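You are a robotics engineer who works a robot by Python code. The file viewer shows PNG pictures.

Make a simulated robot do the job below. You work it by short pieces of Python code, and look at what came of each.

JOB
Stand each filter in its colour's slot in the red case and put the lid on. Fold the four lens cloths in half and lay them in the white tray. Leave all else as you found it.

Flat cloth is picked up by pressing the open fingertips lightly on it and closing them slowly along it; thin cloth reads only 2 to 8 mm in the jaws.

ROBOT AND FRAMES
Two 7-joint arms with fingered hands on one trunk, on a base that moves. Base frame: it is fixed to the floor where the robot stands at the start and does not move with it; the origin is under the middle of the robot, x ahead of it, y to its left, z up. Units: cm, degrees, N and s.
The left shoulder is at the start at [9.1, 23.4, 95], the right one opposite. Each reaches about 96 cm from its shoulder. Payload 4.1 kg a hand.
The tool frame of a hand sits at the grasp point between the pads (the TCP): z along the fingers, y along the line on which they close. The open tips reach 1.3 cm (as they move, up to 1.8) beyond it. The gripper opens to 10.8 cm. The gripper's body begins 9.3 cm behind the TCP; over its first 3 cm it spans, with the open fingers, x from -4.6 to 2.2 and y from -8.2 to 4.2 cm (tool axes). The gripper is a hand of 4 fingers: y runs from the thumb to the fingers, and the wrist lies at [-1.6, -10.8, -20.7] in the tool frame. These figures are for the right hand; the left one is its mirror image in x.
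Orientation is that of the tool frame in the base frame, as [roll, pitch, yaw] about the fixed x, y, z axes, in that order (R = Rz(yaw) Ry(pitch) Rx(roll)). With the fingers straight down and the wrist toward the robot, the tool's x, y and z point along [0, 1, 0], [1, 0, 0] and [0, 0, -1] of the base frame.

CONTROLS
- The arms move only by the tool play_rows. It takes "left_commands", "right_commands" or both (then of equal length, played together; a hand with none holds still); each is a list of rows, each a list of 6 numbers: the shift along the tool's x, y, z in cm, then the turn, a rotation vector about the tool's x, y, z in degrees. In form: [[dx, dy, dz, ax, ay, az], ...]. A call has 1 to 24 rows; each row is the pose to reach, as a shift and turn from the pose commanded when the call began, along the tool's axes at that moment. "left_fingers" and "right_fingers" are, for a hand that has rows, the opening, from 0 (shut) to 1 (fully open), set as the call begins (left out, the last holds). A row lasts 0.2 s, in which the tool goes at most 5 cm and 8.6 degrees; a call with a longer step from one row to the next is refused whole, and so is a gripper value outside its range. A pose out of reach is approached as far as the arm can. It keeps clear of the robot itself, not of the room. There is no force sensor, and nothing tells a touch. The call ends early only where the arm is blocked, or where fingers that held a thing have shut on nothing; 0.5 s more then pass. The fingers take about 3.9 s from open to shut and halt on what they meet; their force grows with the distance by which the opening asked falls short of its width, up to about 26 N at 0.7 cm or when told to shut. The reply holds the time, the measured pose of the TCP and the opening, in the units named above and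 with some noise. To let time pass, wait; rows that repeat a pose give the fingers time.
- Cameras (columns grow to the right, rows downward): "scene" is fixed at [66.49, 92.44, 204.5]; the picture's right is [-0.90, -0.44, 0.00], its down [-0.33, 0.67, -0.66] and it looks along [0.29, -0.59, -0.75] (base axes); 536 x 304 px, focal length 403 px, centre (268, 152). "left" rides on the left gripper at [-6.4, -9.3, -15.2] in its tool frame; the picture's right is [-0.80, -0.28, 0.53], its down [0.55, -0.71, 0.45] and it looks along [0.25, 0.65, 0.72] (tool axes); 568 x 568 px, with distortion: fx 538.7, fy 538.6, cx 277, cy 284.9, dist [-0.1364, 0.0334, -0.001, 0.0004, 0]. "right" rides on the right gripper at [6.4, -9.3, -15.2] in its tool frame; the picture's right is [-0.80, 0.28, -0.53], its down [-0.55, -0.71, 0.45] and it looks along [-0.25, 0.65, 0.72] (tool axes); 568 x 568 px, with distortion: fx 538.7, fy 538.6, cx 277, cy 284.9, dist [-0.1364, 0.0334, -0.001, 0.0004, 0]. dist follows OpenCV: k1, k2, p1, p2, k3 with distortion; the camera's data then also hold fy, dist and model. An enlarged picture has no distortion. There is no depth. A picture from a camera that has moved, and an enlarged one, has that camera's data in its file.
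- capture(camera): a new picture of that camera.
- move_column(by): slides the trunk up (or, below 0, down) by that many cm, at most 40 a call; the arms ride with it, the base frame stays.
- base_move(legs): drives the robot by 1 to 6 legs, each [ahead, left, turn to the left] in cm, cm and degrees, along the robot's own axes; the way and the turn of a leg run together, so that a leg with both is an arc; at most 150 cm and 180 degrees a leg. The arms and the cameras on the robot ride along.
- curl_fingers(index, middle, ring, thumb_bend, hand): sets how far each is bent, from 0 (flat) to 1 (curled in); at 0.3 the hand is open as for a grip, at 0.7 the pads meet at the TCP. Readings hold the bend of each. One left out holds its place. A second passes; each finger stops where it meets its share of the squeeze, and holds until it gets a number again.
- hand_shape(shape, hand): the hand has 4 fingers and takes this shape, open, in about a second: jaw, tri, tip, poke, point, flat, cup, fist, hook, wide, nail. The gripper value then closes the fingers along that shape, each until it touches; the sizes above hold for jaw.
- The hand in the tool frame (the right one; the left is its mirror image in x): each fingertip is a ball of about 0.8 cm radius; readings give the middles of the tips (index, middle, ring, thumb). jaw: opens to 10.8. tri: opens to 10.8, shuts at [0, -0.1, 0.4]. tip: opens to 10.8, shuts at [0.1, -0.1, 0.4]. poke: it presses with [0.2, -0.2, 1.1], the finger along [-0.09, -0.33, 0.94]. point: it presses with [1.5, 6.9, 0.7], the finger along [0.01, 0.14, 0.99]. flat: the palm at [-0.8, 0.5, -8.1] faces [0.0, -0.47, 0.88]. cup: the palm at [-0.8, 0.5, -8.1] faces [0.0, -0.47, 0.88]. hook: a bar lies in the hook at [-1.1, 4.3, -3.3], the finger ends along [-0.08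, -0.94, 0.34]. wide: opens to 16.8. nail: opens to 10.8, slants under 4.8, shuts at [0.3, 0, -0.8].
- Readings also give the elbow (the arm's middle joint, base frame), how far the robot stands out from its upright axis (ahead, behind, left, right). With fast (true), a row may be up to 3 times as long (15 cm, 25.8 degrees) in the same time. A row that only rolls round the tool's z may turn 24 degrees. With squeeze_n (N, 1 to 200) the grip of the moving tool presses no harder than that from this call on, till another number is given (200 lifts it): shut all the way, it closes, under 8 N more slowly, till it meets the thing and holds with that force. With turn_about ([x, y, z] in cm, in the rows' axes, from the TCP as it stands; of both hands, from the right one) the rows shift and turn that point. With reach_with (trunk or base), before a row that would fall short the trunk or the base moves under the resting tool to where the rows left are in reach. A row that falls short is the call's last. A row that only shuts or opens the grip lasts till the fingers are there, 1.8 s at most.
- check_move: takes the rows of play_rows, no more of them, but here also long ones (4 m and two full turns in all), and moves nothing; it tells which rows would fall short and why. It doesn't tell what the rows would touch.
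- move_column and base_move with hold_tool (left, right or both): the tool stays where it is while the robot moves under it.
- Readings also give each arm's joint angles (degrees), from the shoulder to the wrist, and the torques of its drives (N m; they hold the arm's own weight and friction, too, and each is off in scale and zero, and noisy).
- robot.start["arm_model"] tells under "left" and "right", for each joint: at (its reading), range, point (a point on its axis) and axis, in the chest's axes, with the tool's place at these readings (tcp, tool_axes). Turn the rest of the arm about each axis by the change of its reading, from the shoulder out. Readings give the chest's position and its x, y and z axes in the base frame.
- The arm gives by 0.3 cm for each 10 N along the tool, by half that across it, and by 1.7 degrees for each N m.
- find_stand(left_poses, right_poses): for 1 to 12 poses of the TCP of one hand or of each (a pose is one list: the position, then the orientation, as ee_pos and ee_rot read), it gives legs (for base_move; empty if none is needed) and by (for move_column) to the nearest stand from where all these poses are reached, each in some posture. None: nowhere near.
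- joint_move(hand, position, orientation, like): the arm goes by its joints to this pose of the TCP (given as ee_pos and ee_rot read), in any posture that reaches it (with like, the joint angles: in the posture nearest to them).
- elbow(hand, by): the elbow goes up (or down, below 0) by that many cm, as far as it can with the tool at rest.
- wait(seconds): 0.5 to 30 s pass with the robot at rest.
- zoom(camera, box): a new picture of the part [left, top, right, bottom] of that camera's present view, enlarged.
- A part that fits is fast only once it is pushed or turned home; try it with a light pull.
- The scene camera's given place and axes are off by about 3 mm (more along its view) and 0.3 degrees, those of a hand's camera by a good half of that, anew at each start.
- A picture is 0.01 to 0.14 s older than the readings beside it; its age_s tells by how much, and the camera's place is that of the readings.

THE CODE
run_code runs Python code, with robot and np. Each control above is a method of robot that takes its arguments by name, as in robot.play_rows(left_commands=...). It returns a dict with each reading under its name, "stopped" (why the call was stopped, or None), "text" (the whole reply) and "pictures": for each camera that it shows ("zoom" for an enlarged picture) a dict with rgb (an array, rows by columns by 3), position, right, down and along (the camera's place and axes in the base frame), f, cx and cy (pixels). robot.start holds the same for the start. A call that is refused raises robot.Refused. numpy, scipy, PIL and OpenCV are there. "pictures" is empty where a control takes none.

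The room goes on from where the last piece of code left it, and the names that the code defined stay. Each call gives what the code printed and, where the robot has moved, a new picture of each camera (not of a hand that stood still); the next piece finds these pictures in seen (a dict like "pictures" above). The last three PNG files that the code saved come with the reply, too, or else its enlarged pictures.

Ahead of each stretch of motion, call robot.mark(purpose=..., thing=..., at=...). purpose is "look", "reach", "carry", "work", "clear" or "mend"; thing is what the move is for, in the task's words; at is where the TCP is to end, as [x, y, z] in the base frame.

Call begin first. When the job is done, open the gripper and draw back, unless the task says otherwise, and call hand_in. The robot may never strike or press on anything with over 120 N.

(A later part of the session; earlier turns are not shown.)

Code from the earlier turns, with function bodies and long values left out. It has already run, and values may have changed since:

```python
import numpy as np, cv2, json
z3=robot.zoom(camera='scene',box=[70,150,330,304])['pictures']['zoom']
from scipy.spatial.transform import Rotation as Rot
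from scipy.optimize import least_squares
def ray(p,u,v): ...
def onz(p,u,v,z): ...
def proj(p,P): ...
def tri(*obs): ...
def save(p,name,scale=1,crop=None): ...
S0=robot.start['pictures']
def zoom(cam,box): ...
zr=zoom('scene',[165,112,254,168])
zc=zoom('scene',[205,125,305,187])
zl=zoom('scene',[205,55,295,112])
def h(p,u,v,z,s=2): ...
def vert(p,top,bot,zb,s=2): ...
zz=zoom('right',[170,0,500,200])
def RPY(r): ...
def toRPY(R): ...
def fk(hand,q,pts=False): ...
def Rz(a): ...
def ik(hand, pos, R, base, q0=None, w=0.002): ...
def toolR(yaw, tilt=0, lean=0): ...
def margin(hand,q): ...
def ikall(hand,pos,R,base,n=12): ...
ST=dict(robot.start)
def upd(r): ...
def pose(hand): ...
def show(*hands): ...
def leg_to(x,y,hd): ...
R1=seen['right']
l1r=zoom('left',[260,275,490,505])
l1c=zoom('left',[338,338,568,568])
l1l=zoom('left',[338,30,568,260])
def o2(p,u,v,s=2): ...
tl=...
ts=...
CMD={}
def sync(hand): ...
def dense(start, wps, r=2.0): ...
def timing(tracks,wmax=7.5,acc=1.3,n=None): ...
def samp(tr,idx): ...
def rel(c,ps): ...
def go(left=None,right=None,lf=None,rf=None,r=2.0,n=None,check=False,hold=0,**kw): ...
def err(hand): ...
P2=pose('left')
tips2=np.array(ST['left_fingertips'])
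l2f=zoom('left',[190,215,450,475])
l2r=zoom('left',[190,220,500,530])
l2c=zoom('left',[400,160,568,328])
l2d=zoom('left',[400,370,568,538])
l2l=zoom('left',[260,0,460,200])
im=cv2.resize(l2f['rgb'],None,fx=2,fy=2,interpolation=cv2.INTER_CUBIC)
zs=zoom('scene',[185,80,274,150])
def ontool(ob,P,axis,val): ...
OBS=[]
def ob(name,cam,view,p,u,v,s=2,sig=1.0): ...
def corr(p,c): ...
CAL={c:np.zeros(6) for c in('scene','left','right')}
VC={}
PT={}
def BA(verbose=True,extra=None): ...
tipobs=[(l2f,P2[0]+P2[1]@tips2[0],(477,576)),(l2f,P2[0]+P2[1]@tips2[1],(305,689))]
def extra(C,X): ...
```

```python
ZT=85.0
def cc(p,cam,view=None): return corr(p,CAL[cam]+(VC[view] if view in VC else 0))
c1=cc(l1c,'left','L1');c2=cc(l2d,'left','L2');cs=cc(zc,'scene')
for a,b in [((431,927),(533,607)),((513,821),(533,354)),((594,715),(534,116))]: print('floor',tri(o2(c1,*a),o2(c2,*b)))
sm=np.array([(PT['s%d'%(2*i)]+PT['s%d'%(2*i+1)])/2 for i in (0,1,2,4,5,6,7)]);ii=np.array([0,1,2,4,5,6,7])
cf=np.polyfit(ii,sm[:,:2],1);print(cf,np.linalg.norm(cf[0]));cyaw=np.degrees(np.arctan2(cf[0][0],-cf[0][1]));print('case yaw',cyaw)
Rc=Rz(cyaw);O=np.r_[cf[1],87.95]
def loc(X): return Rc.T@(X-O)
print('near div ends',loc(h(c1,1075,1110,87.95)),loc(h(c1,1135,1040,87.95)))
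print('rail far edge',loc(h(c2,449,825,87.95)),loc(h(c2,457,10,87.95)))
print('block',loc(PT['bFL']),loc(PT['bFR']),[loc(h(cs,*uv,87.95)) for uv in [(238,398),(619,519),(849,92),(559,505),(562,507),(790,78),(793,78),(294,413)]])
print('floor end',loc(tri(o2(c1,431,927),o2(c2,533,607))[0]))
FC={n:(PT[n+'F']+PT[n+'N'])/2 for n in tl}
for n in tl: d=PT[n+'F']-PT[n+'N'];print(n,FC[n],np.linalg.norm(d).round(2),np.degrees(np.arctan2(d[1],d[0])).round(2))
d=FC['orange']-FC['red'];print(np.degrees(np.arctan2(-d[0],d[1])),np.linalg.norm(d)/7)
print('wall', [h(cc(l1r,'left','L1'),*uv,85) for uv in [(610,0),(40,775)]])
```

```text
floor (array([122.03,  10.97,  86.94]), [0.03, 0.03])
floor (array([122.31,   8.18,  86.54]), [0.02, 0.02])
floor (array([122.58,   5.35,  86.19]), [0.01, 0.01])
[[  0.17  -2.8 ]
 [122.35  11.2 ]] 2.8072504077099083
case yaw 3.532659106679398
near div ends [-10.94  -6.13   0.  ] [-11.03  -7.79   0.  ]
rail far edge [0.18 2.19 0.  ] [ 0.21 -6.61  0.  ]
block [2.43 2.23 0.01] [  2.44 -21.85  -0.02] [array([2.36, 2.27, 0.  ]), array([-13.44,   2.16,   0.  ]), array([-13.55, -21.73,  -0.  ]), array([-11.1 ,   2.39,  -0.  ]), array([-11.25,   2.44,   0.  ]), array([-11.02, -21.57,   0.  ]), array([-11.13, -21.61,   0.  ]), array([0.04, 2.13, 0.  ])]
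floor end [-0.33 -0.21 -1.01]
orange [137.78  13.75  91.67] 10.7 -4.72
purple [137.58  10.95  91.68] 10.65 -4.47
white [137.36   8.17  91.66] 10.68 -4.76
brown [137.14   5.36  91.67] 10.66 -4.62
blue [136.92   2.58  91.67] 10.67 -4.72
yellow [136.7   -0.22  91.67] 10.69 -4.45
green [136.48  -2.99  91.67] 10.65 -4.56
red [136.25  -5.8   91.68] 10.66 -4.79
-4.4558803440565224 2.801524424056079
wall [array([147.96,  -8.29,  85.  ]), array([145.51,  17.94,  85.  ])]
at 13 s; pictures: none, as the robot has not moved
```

```python
for uv in [(533,607),(533,354),(534,116)]:
    o,d=ray(*o2(c2,*uv));ol=loc(o);dl=Rc.T@d;print('floor',ol+dl*(0-ol[0])/dl[0])
RYAW=-4.55;TILT=12;LEAN=-4;MID=np.array([0.04,-0.04,0.35])
SLOT=dict(white=0,yellow=1,orange=2,red=3,purple=4,blue=5,green=6,brown=7)
def slotc(n): return O+Rc@np.array([-5.5,-2.8*SLOT[n],0])
Rg=toolR(RYAW,TILT,LEAN)
def gpos(n,depth=0.7): return FC[n]+np.array([0,0,-depth])-Rg@MID
UP=np.array([0,0,1.0])
g=gpos('orange');print(g,Rg)
wp=[(g+[-2,0,8],toolR(RYAW+5,TILT,LEAN),4.0,3),(g+3.2*UP,Rg,2.0)]
go(left=wp,check=True)
robot.mark(purpose='reach',thing='orange filter',at=list(map(float,g)))
r=go(left=wp);show('left');print(err('left'))
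l3=zoom('left',[200,250,518,568]);save(l3,'a.png',2);L3=seen['left']
```

```text
floor [ 0.   -0.37 -2.25]
floor [ 0.   -3.18 -2.22]
floor [ 0.   -5.98 -2.23]
[137.66  13.75  91.31] [[ 0.98 -0.09  0.2 ]
 [-0.08 -0.99 -0.09]
 [ 0.21  0.07 -0.98]]
11 rows; every row is in reach
left fingertips at the last pose, as now bent (base frame): [[136.6, 12.3, 94.1], [138.5, 12.1, 94.5], [139.1, 14.8, 100.8], [137.8, 15.3, 94.2]]
left [137.63, 13.7, 94.5] [175.6, -11.9, -4.8] gap 1.55 tips [[-0.89, 1.55, 0.44], [0.93, 1.46, 0.44], [2.69, -0.79, -5.9], [0.06, -1.59, 0.26]] q [57.3, 53.2, -25.4, 53.5, 96.5, -82.3, -76.6] el [101.6, 30.6, 111.6]
t 15.2 base [50.35, -1.86, -20.0] chest [50.68, -2.3, 118.39]
(array([-0.03, -0.05, -0.01]), array([-0.38,  0.13, -0.33]))
at 15 s; pictures: scene, left, a.png
```

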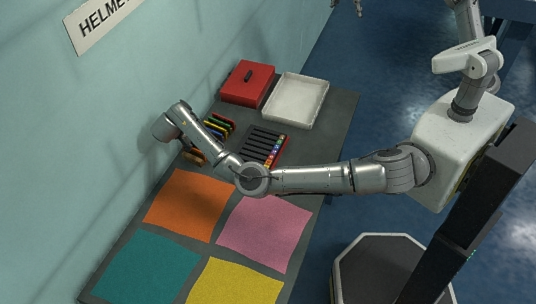

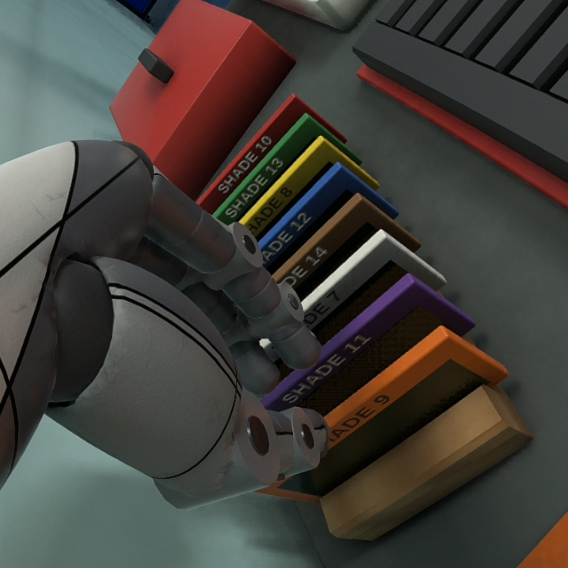

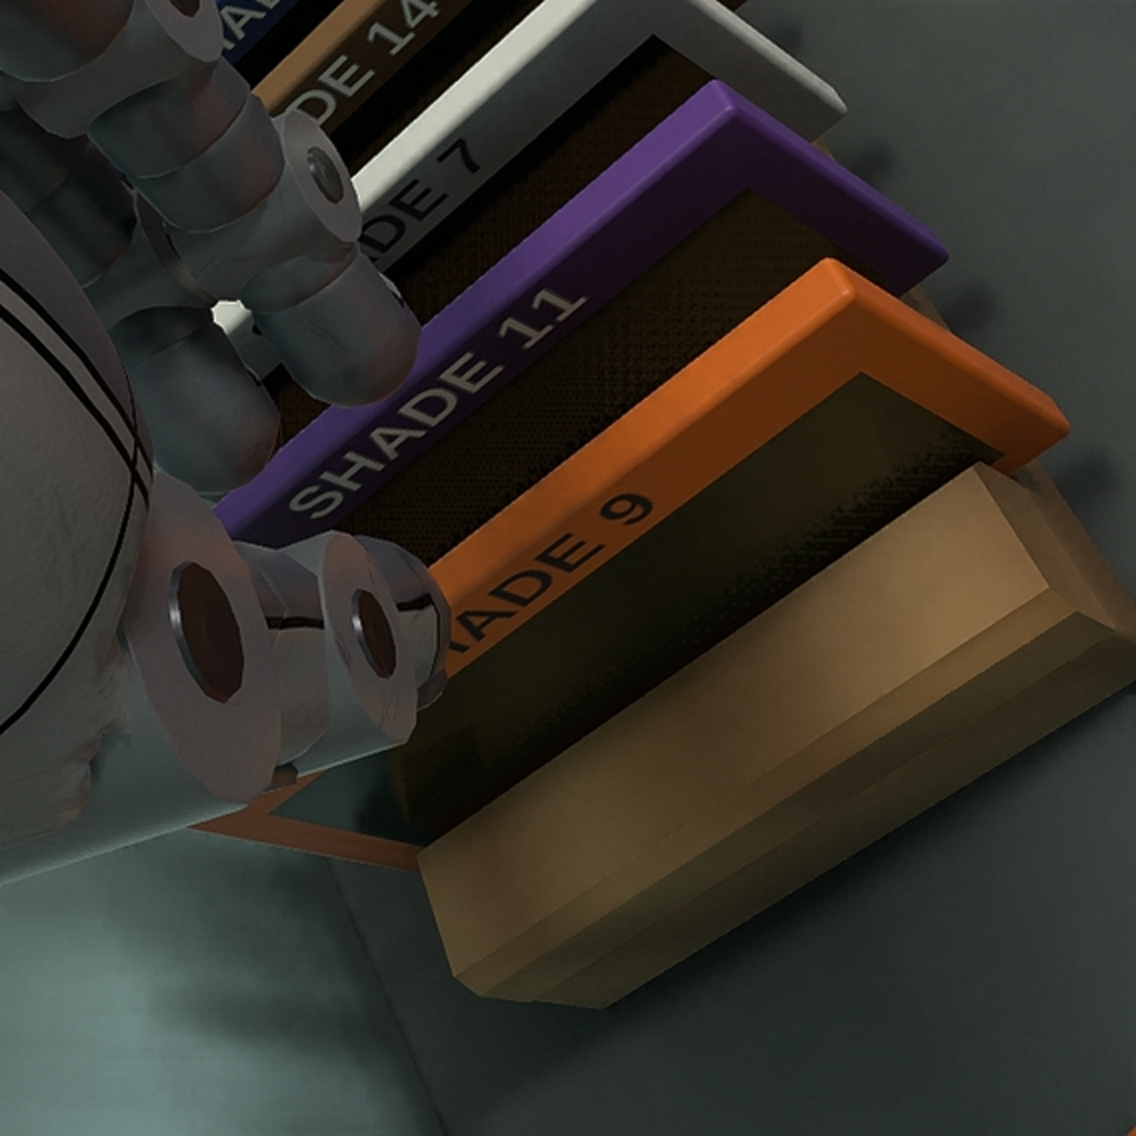

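```python
FL,FT,FH=10.8,0.6,5.2
def boxedges(top,R,L=FL,T=FT,H=FH):
    C=np.array([[sx*L/2,sy*T/2,-sz*H] for sx in(-1,1) for sy in(-1,1) for sz in(0,1)])@R.T+top
    return [(C[i],C[j]) for i in range(8) for j in range(i+1,8) if bin(i^j).count('1')==1]
def overlay(p,edges,name,s=2,col=(0,255,255)):
    im=cv2.resize(np.ascontiguousarray(p['rgb']),None,fx=s,fy=s,interpolation=cv2.INTER_CUBIC)
    for a,b in edges:
        X=np.linspace(a,b,8)
        if np.any((X-p['position'])@p['along']<1): continue
        uv=(proj(p,X)+.5)*s-.5
        if np.abs(uv).max()>1e4: continue
        cv2.polylines(im,[(uv*16).astype(np.int32)],False,col,1,cv2.LINE_AA,4)
    save(im,name)
E=sum([boxedges(FC[n]+[0,0,0.02],Rz(RYAW)) for n in ('orange','purple','white')],[])
overlay(cc(l3,'left'),E,'a.png')
```

```text
at 15 s; pictures: a.png
```

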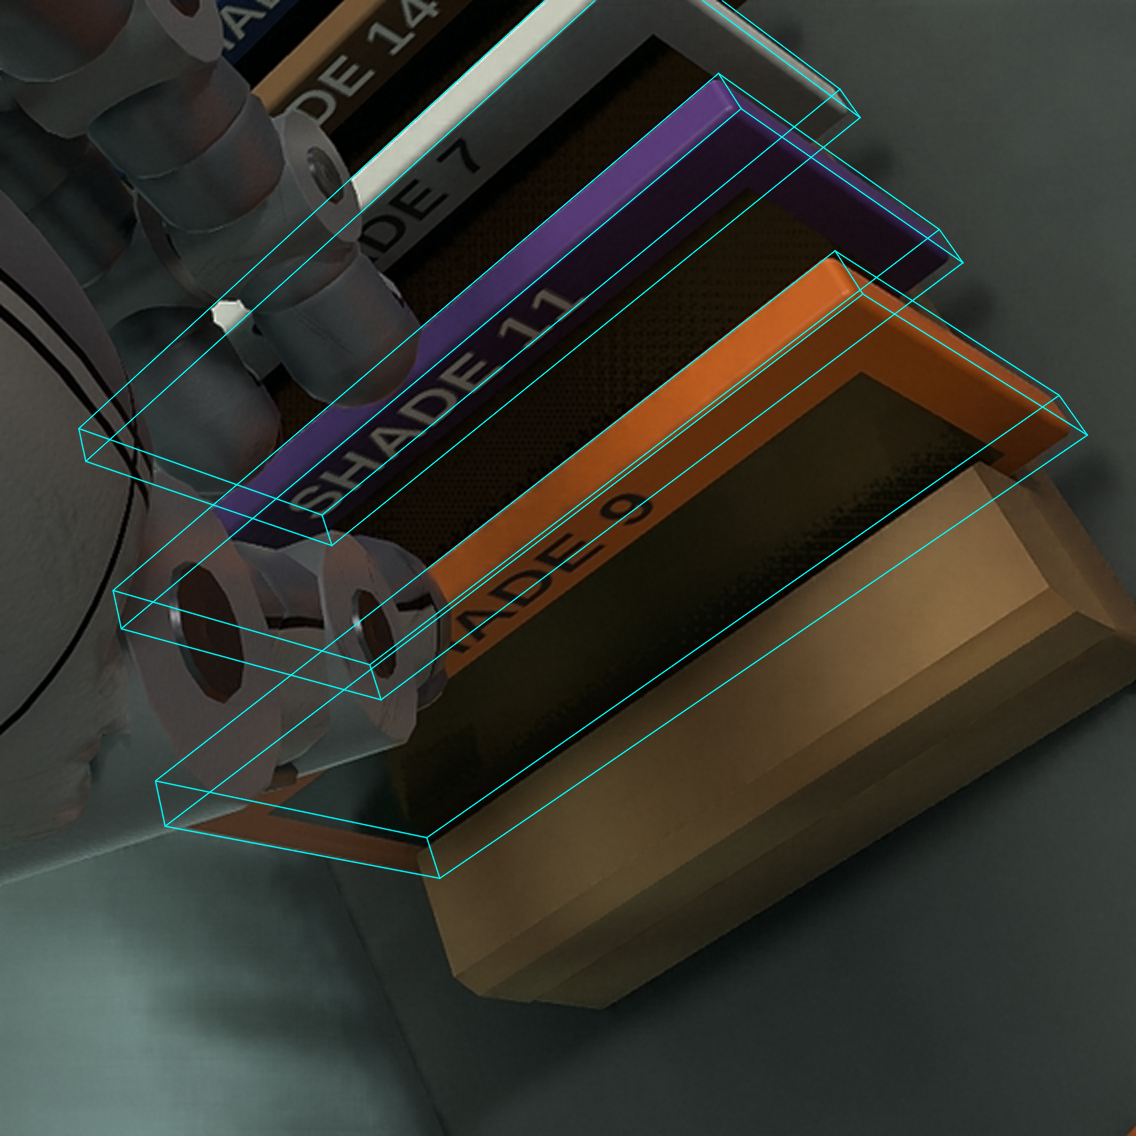

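```python
FH=5.1
def grip(hand,val,n=1,**kw):
    return upd(robot.play_rows(**{hand+'_commands':[[0.0]*6]*n,hand+'_fingers':float(val)},**kw))
r=go(left=[(g+[0,0.05,0],Rg,1.0)],lf=0.10);show('left');print(err('left'))
l4=zoom('left',[200,250,518,568])
E=sum([boxedges(FC[n]+[0,0,0.02],Rz(RYAW),H=FH) for n in ('orange','purple')],[])
overlay(cc(l4,'left'),E,'a.png')
r=grip('left',0,squeeze_n=10);show('left');print(err('left'),ST['left_bend'])
l5=zoom('left',[200,250,518,568]);overlay(cc(l5,'left'),E,'b.png')
```

```text
left [137.59, 13.74, 91.49] [175.7, -12.0, -4.7] gap 1.08 tips [[-0.85, 1.09, 0.32], [1.03, 1.07, 0.27], [2.73, -0.73, -6.39], [0.0, -0.86, 0.16]] q [55.6, 51.6, -25.3, 52.0, 95.7, -80.5, -79.0] el [101.5, 30.1, 110.2]
t 16.5 base [50.36, -1.86, -20.0] chest [50.6, -2.31, 118.4]
(array([-0.07, -0.06,  0.18]), array([-0.29,  0.02, -0.21]))
left [137.63, 13.78, 91.48] [175.6, -12.0, -4.7] gap 0.79 tips [[-0.95, 1.02, 0.41], [0.94, 1.14, 0.26], [2.61, -0.46, -6.91], [-0.14, -0.66, 0.22]] q [55.7, 51.6, -25.2, 51.7, 95.7, -80.6, -79.2] el [101.5, 30.1, 110.3]
t 17.2 base [50.35, -1.86, -20.0] chest [50.61, -2.3, 118.4]
(array([-0.03, -0.02,  0.17]), array([-0.39,  0.03, -0.23])) [0.69, 0.69, 1.0, 0.68]
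at 17 s; pictures: scene, left, a.png, b.png
```

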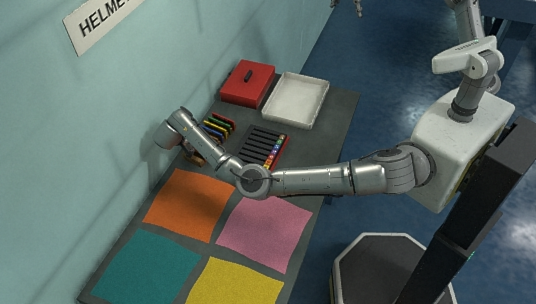

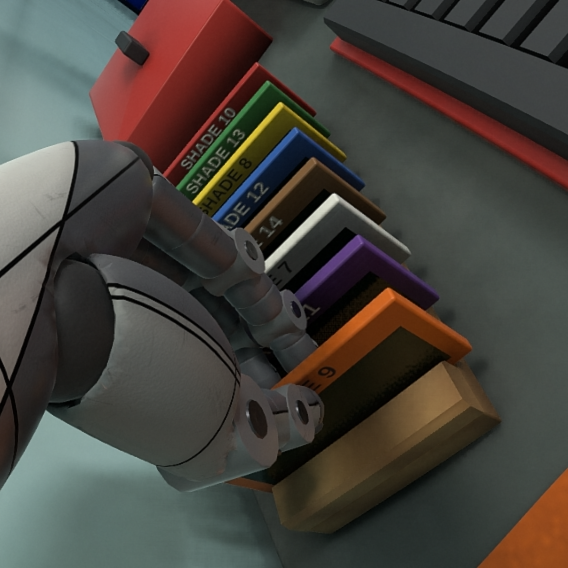

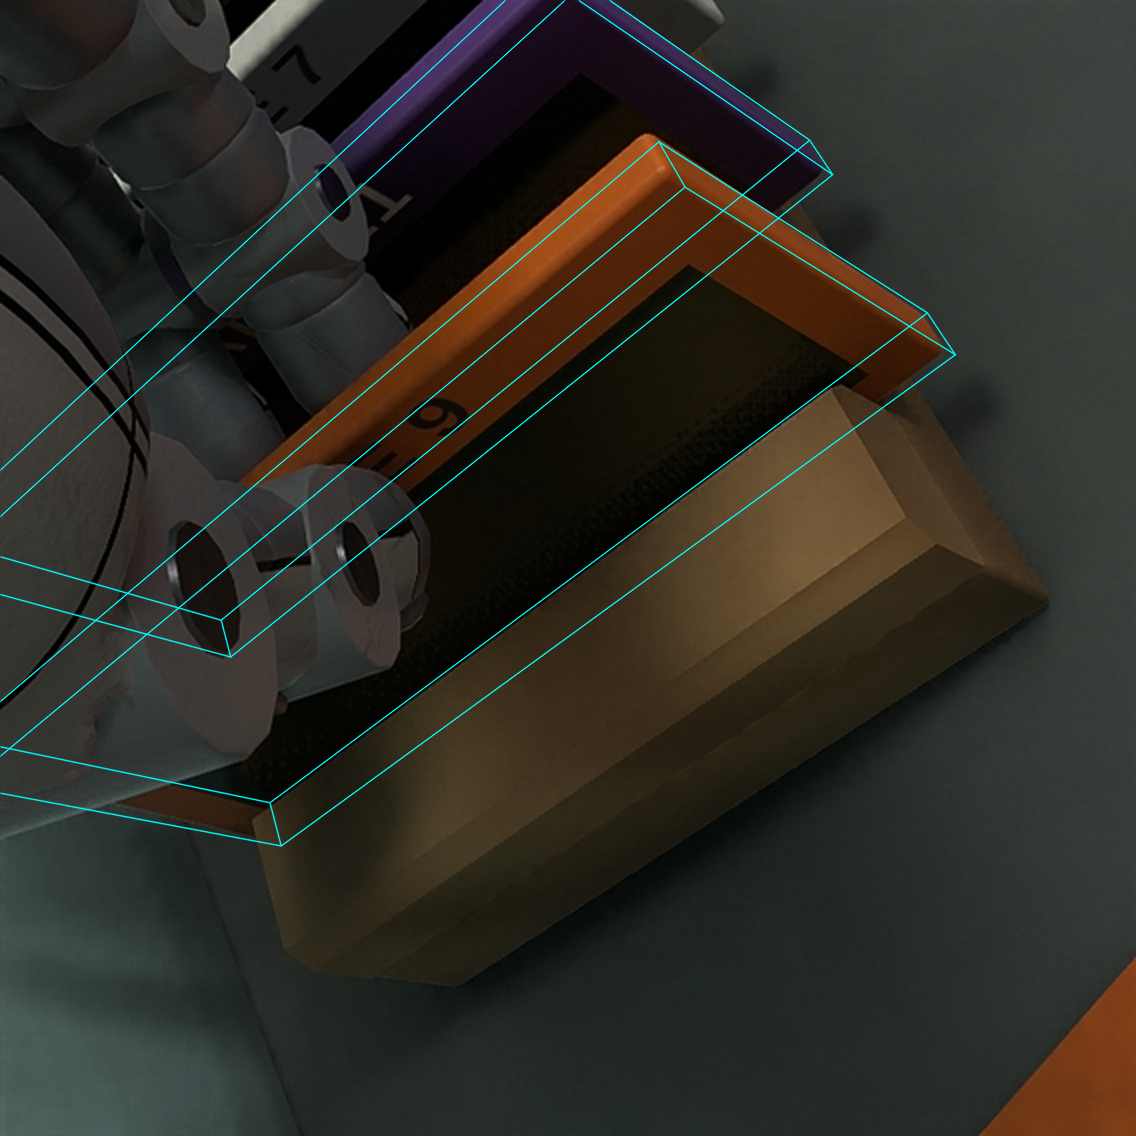

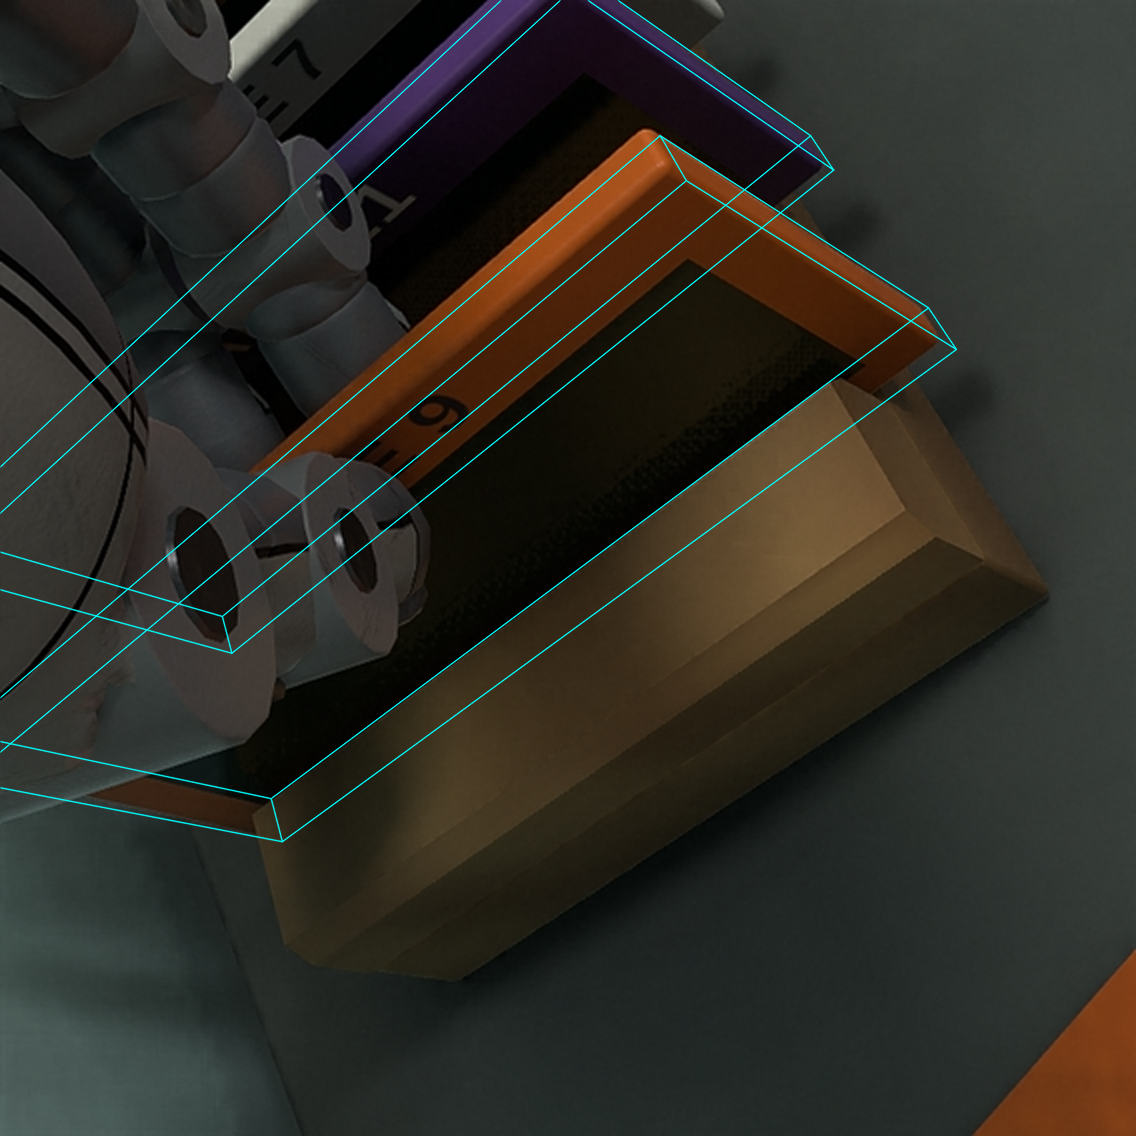

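```python
n='orange'
robot.mark(purpose='carry',thing='orange filter',at=list(map(float,slotc(n)+[0,0,2.7])))
p0=CMD['left'][0]
r=go(left=[(p0+2*UP,Rg,0.9,0),(p0+6.8*UP,Rg,2.0)]);show('left');print(err('left'))
l6=zoom('left',[200,250,518,568]);P6=pose('left')
E=boxedges(FC[n]+[0,0,6.8],Rz(RYAW),H=FH)
overlay(cc(l6,'left'),E,'a.png')
```

```text
left [137.66, 13.8, 98.13] [175.7, -11.9, -4.7] gap 0.5 tips [[-0.98, 1.01, 0.44], [0.88, 0.93, 0.4], [2.69, -0.39, -7.09], [-0.16, -0.8, 0.27]] q [59.8, 55.0, -26.3, 54.6, 97.8, -83.9, -74.2] el [101.9, 31.0, 113.5]
t 19.0 base [50.35, -1.86, -20.0] chest [50.68, -2.3, 118.41]
(array([-0.  ,  0.  ,  0.02]), array([-0.28,  0.12, -0.21]))
at 19 s; pictures: scene, left, a.png
```

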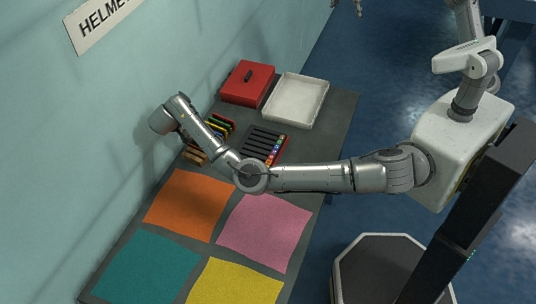

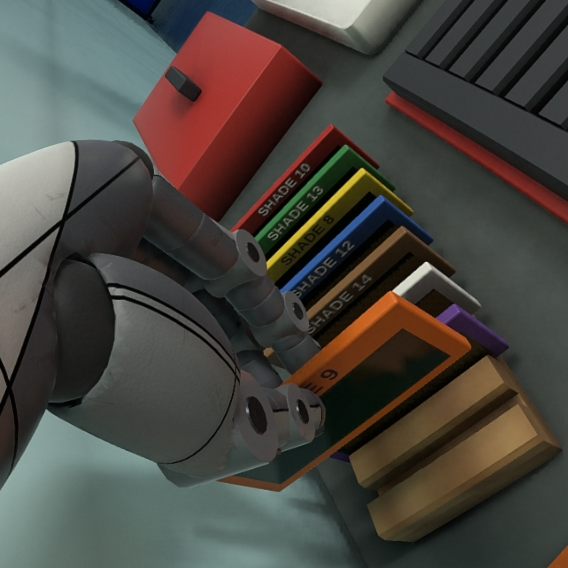

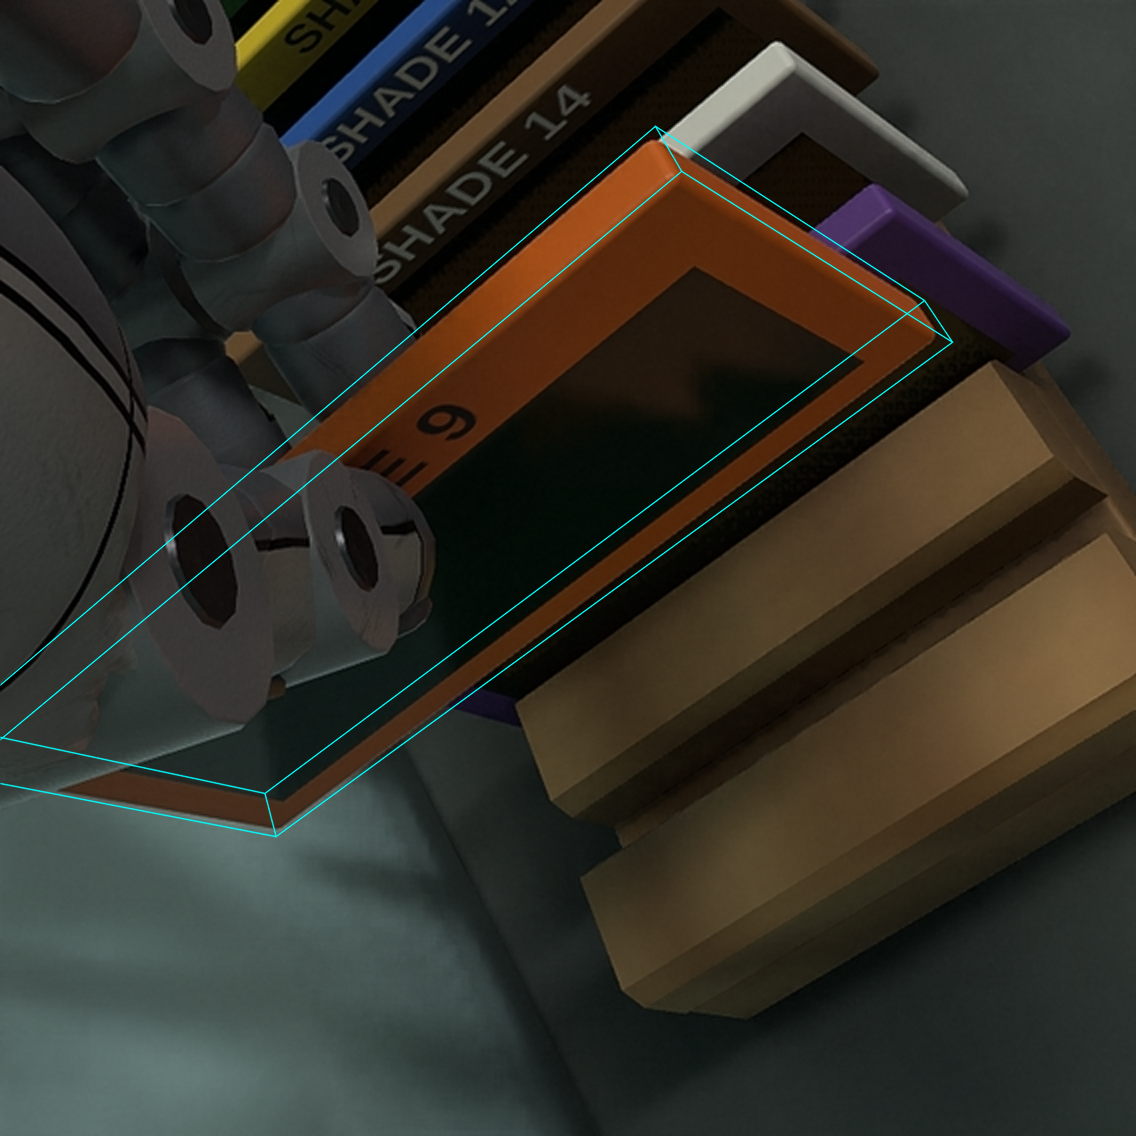

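```python
from scipy.ndimage import map_coordinates, gaussian_filter
def onplane(p,uv,top,R,axis,val,s=2):
    o,d=ray(*o2(p,*uv,s));o=R.T@(o-top);d=R.T@d;return o+d*(val-o[axis])/d[axis]
c3=cc(l3,'left');c6=cc(l6,'left')
print('window',onplane(c3,(862,373),FC['orange'],Rz(RYAW),1,0.3),onplane(c3,(1004,454),FC['orange'],Rz(RYAW),1,0.3),onplane(c3,(266,812),FC['orange'],Rz(RYAW),1,0.3))
print('outer',[onplane(c3,uv,FC['orange'],Rz(RYAW),1,y) for uv,y in [((1040,452),0.27),((950,324),-0.27),((650,394),-0.27),((300,848),0.27)]])
def edgefit(p,segs,T0,R0,prior=(0.4,0.4,0.4,5,5,5),ranges=(14,8,4,3),step=0.25,ret=False):
    im=gaussian_filter(np.sqrt(p['rgb'].astype(float)),(0.9,0.9,0));H,W=im.shape[:2]
    X=[];D=[];I=[]
    for k,(a,b) in enumerate(segs):
        a=np.array(a,float);b=np.array(b,float);m=max(int(np.linalg.norm(b-a)/step),3)
        X+=list(np.linspace(a,b,m));D+=[(b-a)/np.linalg.norm(b-a)]*m;I+=[k]*m
    X=np.array(X);D=np.array(D);I=np.array(I);x=np.zeros(6)
    def TR(x): return T0+x[:3],Rot.from_rotvec(np.radians(x[3:])).as_matrix()@R0
    for rg in ranges:
        T,R=TR(x);uv=proj(p,X@R.T+T);t=proj(p,(X+0.01*D)@R.T+T)-uv;t/=np.linalg.norm(t,axis=1)[:,None];nn=np.c_[-t[:,1],t[:,0]]
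        s=np.arange(-rg-1,rg+1.01,0.25);prof=0
        for e in(-2,0,2):
            q=uv[:,None]+s[None,:,None]*nn[:,None]+e*t[:,None]
            prof=prof+np.stack([map_coordinates(im[:,:,c],[q[...,1],q[...,0]],order=1,mode='nearest') for c in range(3)],-1)/3
        gm=np.linalg.norm(prof[:,8:]-prof[:,:-8],axis=2);ss=s[4:-4]
        j=np.argmax(gm*np.exp(-0.5*(ss/(rg*0.9))**2),1);ok=(gm[np.arange(len(j)),j]>0.35)&(uv[:,0]>3)&(uv[:,0]<W-4)&(uv[:,1]>3)&(uv[:,1]<H-4)
        tg=uv+ss[j][:,None]*nn
        def f(x):
            T,R=TR(x);return np.r_[(((proj(p,X@R.T+T)-tg)*nn).sum(1))[ok],x/np.array(prior)]
        x=least_squares(f,x,loss='cauchy',f_scale=max(rg/5,0.7)).x
    T,R=TR(x);res=((proj(p,X@R.T+T)-tg)*nn).sum(1)
    per=[round(float(np.median(res[(I==k)&ok])),1) if np.any((I==k)&ok) else None for k in range(len(segs))]
    return T,R,per,float(np.mean(np.abs(res[ok])<1.2))
def fsegs(wx=4.5,wt=0.9,wb=4.2,e=0.03):
    return [((-5.1,-.3+e,-e),(-1.6,-.3+e,-e)),((-5.4+e,-.3+e,-.3),(-5.4+e,-.3+e,-4.7)),((-5.1,.3-e,-5.1+e),(5.1,.3-e,-5.1+e)),((5.4-e,.3-e,-3.4),(5.4-e,.3-e,-4.8)),
            ((-wx+.2,.3,-wt),(-1.4,.3,-wt)),((-wx,.3,-wt-.2),(-wx,.3,-wb+.2)),((-wx+.2,.3,-wb),(wx-.2,.3,-wb)),((wx,.3,-3.2),(wx,.3,-wb+.15))]
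T,R,per,fr=edgefit(c6,fsegs(),FC[n]+[0,0,6.8],Rz(RYAW));print(T-FC[n],toRPY(R),per,fr)
def seg_w(segs,T,R): return [(T+R@np.array(a),T+R@np.array(b)) for a,b in segs]
overlay(c6,seg_w(fsegs(),T,R),'a.png')
```

```text
window [-4.64  0.3  -1.16] [-4.65  0.3  -4.41] [ 4.73  0.3  -1.11]
outer [array([-4.89,  0.27, -4.94]), array([-5.42, -0.27, -2.39]), array([-2.9 , -0.27,  0.07]), array([ 5.37,  0.27, -2.35])]
[ 0.09 -0.05  6.66] [-0.98  0.29 -4.23] [-0.2, 0.0, 0.0, 0.2, 0.4, -2.2, 3.0, -3.0] 0.79
at 19 s; pictures: a.png
```

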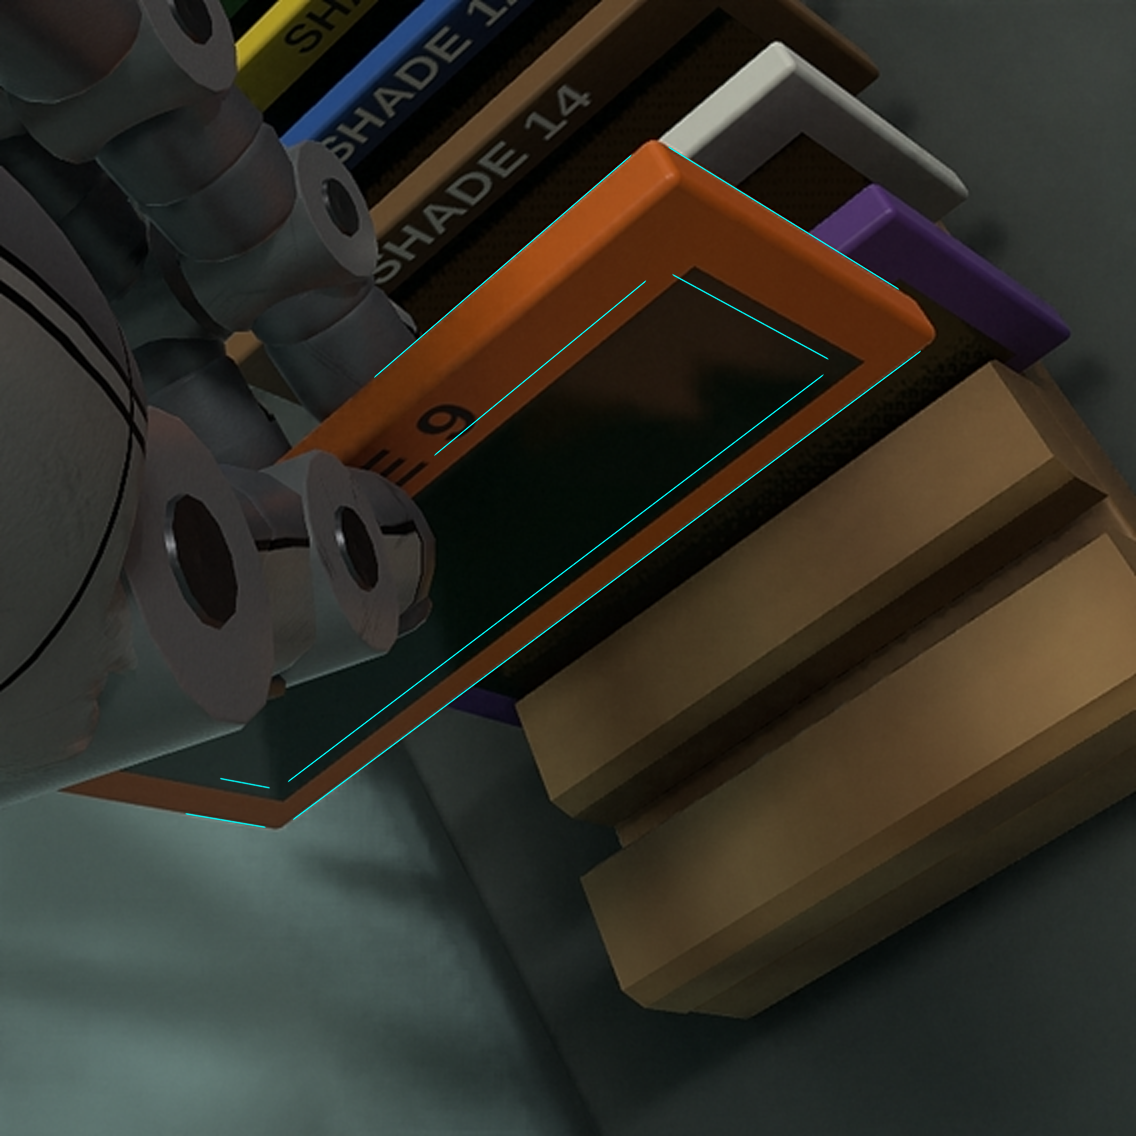

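```python
FS=fsegs(4.69,1.15,4.43)
T,R,per,fr=edgefit(c6,FS,FC[n]+[0,0,6.7],Rz(RYAW));print(T-FC[n],toRPY(R),per,fr)
T3,R3,per,fr=edgefit(c3,[((-5.1,-.27,-.03),(-0.5,-.27,-.03)),FS[1],FS[3],((-4.5,.3,-1.15),(0,.3,-1.15)),FS[5],((4.69,.3,-1.4),(4.69,.3,-3))],FC[n],Rz(RYAW));print('l3',T3-FC[n],toRPY(R3),per,fr)
INH=(P6[1].T@(T-P6[0]),P6[1].T@R);print(INH[0],toRPY(INH[1]))
ZFL=85.72
def tcp_for(inh,n,above,dx=0,dy=0):
    # filter upright over its slot, bottom 'above' cm over the slot floor
    top=slotc(n)+Rc@np.array([dx,dy,0]);top[2]=ZFL+FH+above
    Rt=Rc@inh[1].T;return top-Rt@inh[0],Rt
hp,hR=tcp_for(INH,n,3.2);print(hp,toRPY(hR))
p0=CMD['left'][0]
r=go(left=[(np.r_[hp[:2],p0[2]-0.5],hR,4.0,3.0),(hp,hR,1.5)]);show('left');print(err('left'))
l7=zoom('left',[200,200,568,568]);P7=pose('left');c7=cc(l7,'left')
def slotedges(i,z=0,hw=0.57):
    y=-2.8*i;C=[O+Rc@np.array(a) for a in[(0,y+hw,z),(-11,y+hw,z),(-11,y-hw,z),(0,y-hw,z)]];return [(C[k],C[(k+1)%4]) for k in range(4)]
T,R,per,fr=edgefit(c7,FS,P7[0]+P7[1]@INH[0],P7[1]@INH[1]);print(loc(T),toRPY(Rc.T@R),per,fr)
overlay(c7,seg_w(FS,T,R)+sum([slotedges(i) for i in range(8)],[]),'a.png')
```

```text
[ 0.09 -0.03  6.63] [-1.35  0.18 -4.12] [-1.7, 0.0, -0.4, 0.5, 0.2, -0.0, 0.7, -0.3] 0.9197080291970803
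l3 [0.01 0.02 0.13] [ 2.66  1.2  -5.19] [-0.2, -0.2, 1.3, 0.2, 0.3, -0.4] 0.9466666666666667
[ 0.24  0.07 -0.12] [-176.83  -12.     -1.51]
[116.99   5.32  93.85] [177.08 -12.07   2.67]
left [116.82, 5.36, 93.93] [176.8, -11.9, 2.4] gap 0.43 tips [[-0.89, 0.98, 0.32], [0.88, 0.93, 0.4], [2.69, -0.39, -7.09], [-0.16, -0.8, 0.27]] q [30.4, 66.9, -24.0, 119.5, 82.1, -62.7, -25.5] el [91.9, 43.3, 107.3]
t 21.9 base [50.35, -1.86, -20.0] chest [50.58, -2.27, 118.41]
(array([-0.17,  0.04,  0.08]), array([-0.28,  0.15, -0.32]))
[-5.68 -5.53  6.15] [-0.38 -0.36 -0.42] [-1.6, 0.2, -0.4, 0.5, 0.3, -0.3, 0.5, -0.1] 0.9197080291970803
at 22 s; pictures: scene, left, a.png
```

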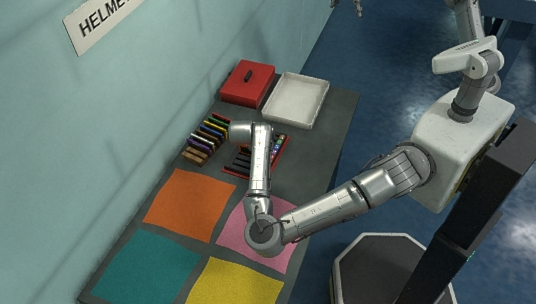

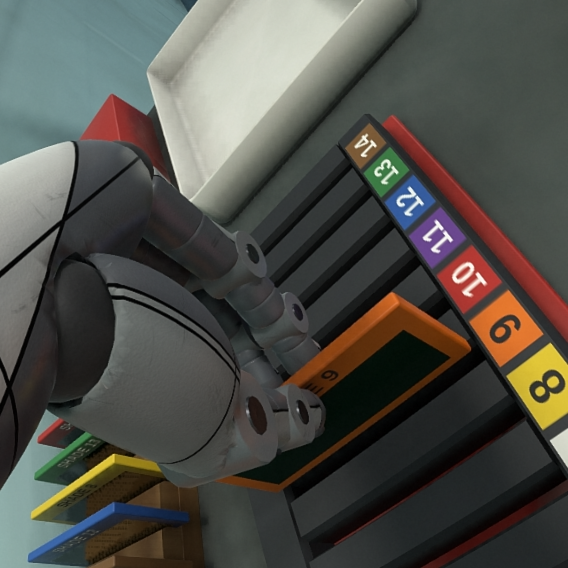

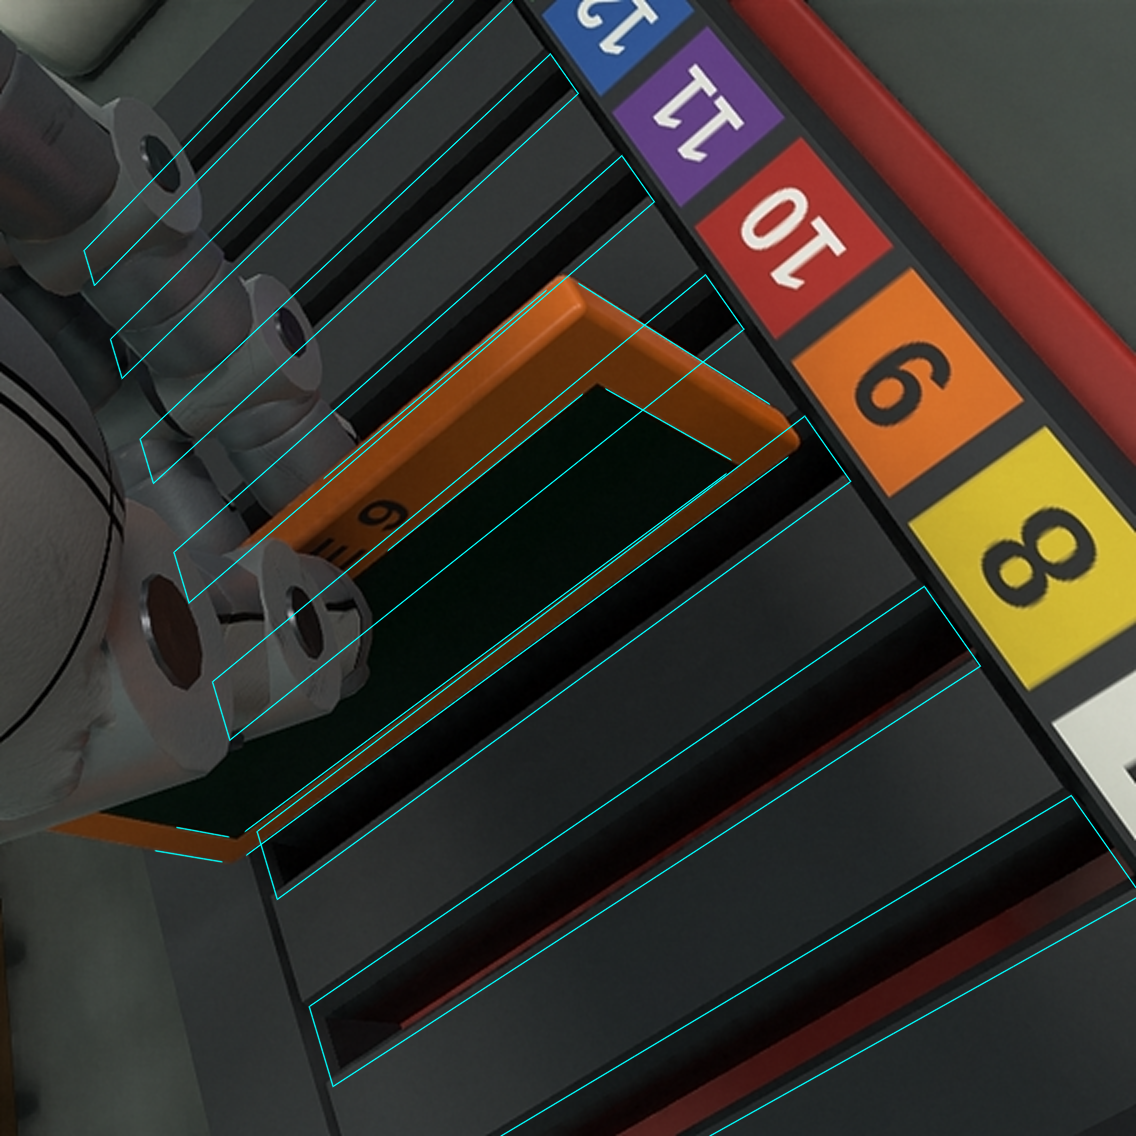

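```python
INH=(P7[1].T@(T-P7[0]),P7[1].T@R);sync('left')
a,Ra=tcp_for(INH,n,2.6);b,Rb=tcp_for(INH,n,0.12)
r=go(left=[(a,Ra,0.5,0.2),(b,Rb,0.6)]);show('left');print(err('left'))
l8=zoom('left',[200,200,568,568]);P8=pose('left');c8=cc(l8,'left')
FSin=[FS[0],((-5.37,-.27,-.3),(-5.37,-.27,-2.5)),FS[4],((-4.69,.3,-1.35),(-4.69,.3,-2.6))]
overlay(c8,seg_w(FS,P8[0]+P8[1]@INH[0],P8[1]@INH[1])+slotedges(2),'a.png')
```

```text
left [117.02, 5.28, 90.8] [177.3, -11.6, 2.9] gap 0.54 tips [[-0.89, 0.98, 0.32], [0.88, 0.93, 0.4], [2.69, -0.39, -7.09], [-0.16, -0.73, 0.1]] q [28.8, 65.0, -26.1, 118.0, 79.0, -61.2, -26.3] el [91.6, 42.9, 105.7]
t 23.6 base [50.36, -1.86, -20.0] chest [50.55, -2.28, 118.41]
(array([ 0.02, -0.02,  0.02]), array([ 0.12, -0.06,  0.18]))
at 24 s; pictures: scene, left, a.png
```

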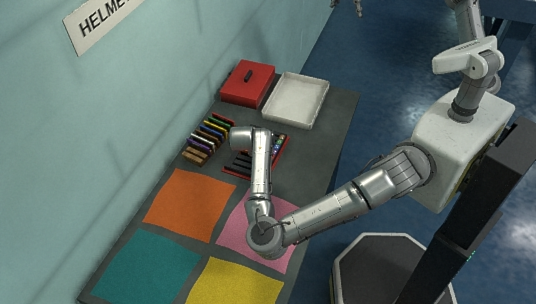

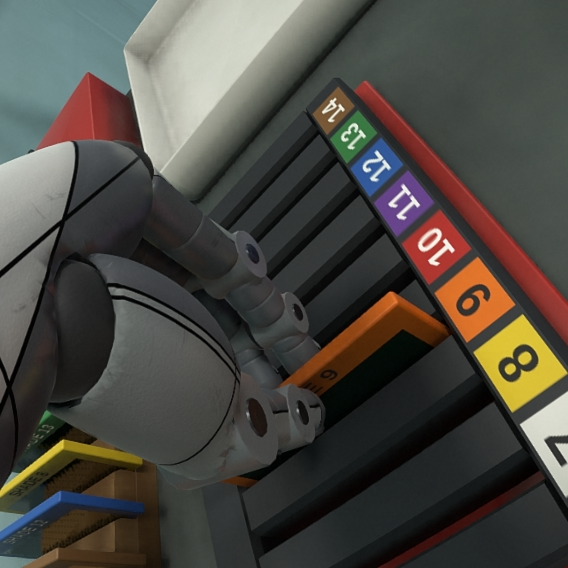

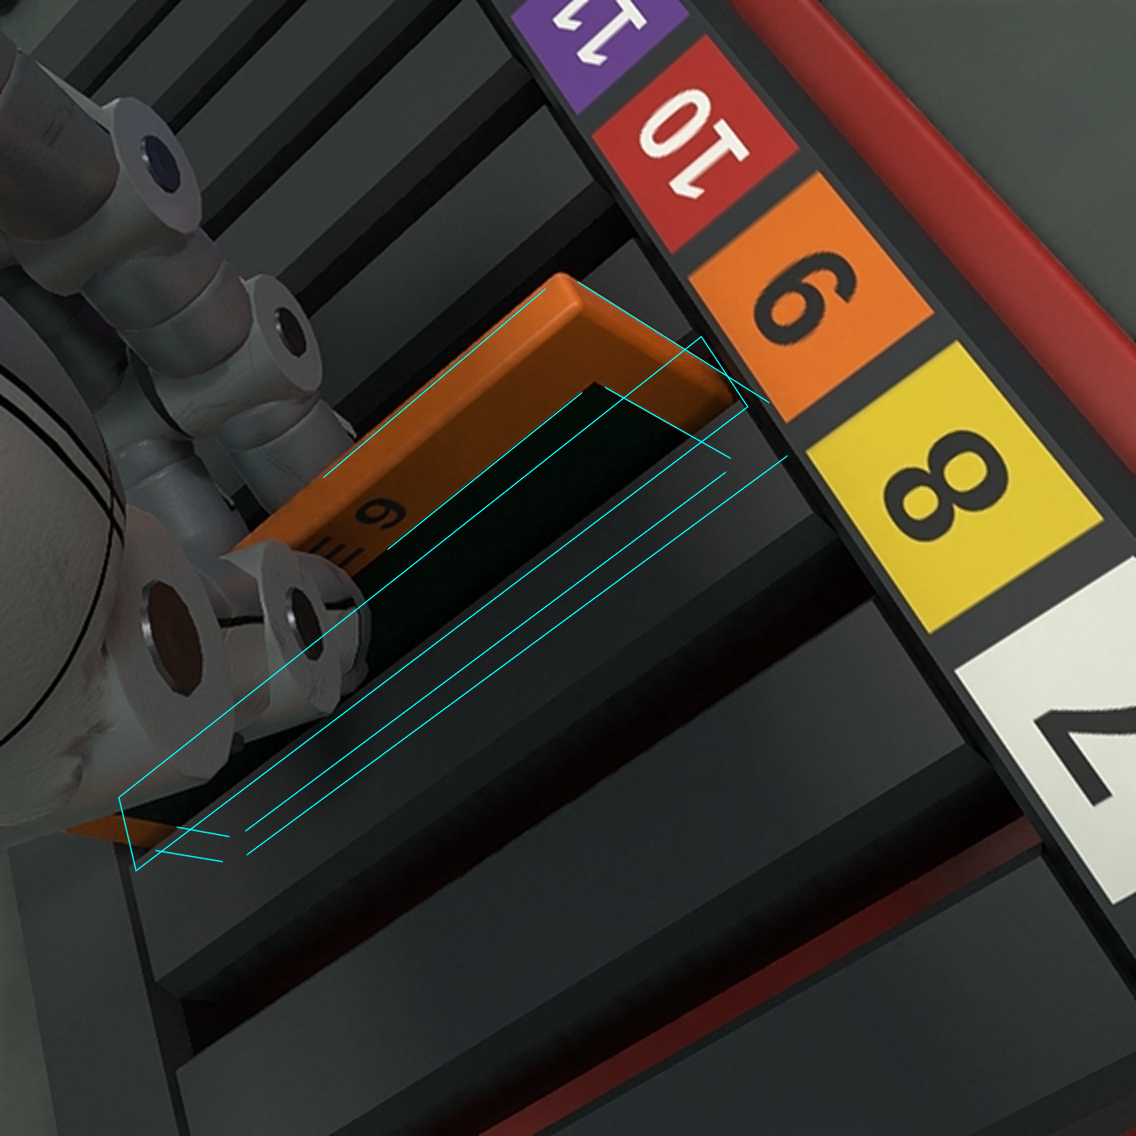

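```python
def release_and_next(cur,nxt,val=0.125):
    robot.mark(purpose='clear',thing=cur+' filter',at=list(map(float,CMD['left'][0]+3*UP)))
    grip('left',val);print('open',ST['left_finger_gap'],ST['left_fingertips'])
    p,R=CMD['left']
    if nxt is None: return
    g=gpos(nxt);robot.mark(purpose='reach',thing=nxt+' filter',at=list(map(float,g)))
    go(left=[(p+1.6*UP,R,1.2,0),(np.r_[p[:2],96.2],R,3.0,2.5),(np.r_[g[:2],96.6],Rg,4.0,2.5),(g+2.2*UP,Rg,1.5)])
    show('left');print(err('left'))
release_and_next('orange','purple')
l9=zoom('left',[200,200,568,568]);c9=cc(l9,'left')
overlay(c9,sum([boxedges(FC[k],Rz(RYAW),H=FH) for k in ('purple','white')],[]),'a.png')
zs=zoom('scene',[205,125,305,187]);save(zs,'b.png',2)
```

```text
open 1.19 [[-0.88, 1.33, 0.41], [0.89, 1.41, 0.45], [2.74, -0.71, -6.17], [-0.02, -1.48, 0.33]]
left [137.54, 10.99, 93.55] [176.3, -12.0, -4.3] gap 1.19 tips [[-0.88, 1.33, 0.41], [0.89, 1.41, 0.45], [2.72, -0.77, -5.98], [-0.02, -1.48, 0.33]] q [56.9, 51.8, -27.1, 56.5, 95.1, -79.4, -73.2] el [101.7, 29.8, 110.8]
t 28.2 base [50.35, -1.86, -20.0] chest [50.66, -2.31, 118.41]
(array([0.08, 0.04, 0.04]), array([ 0.29, -0.02,  0.31]))
at 28 s; pictures: scene, left, a.png, b.png
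```

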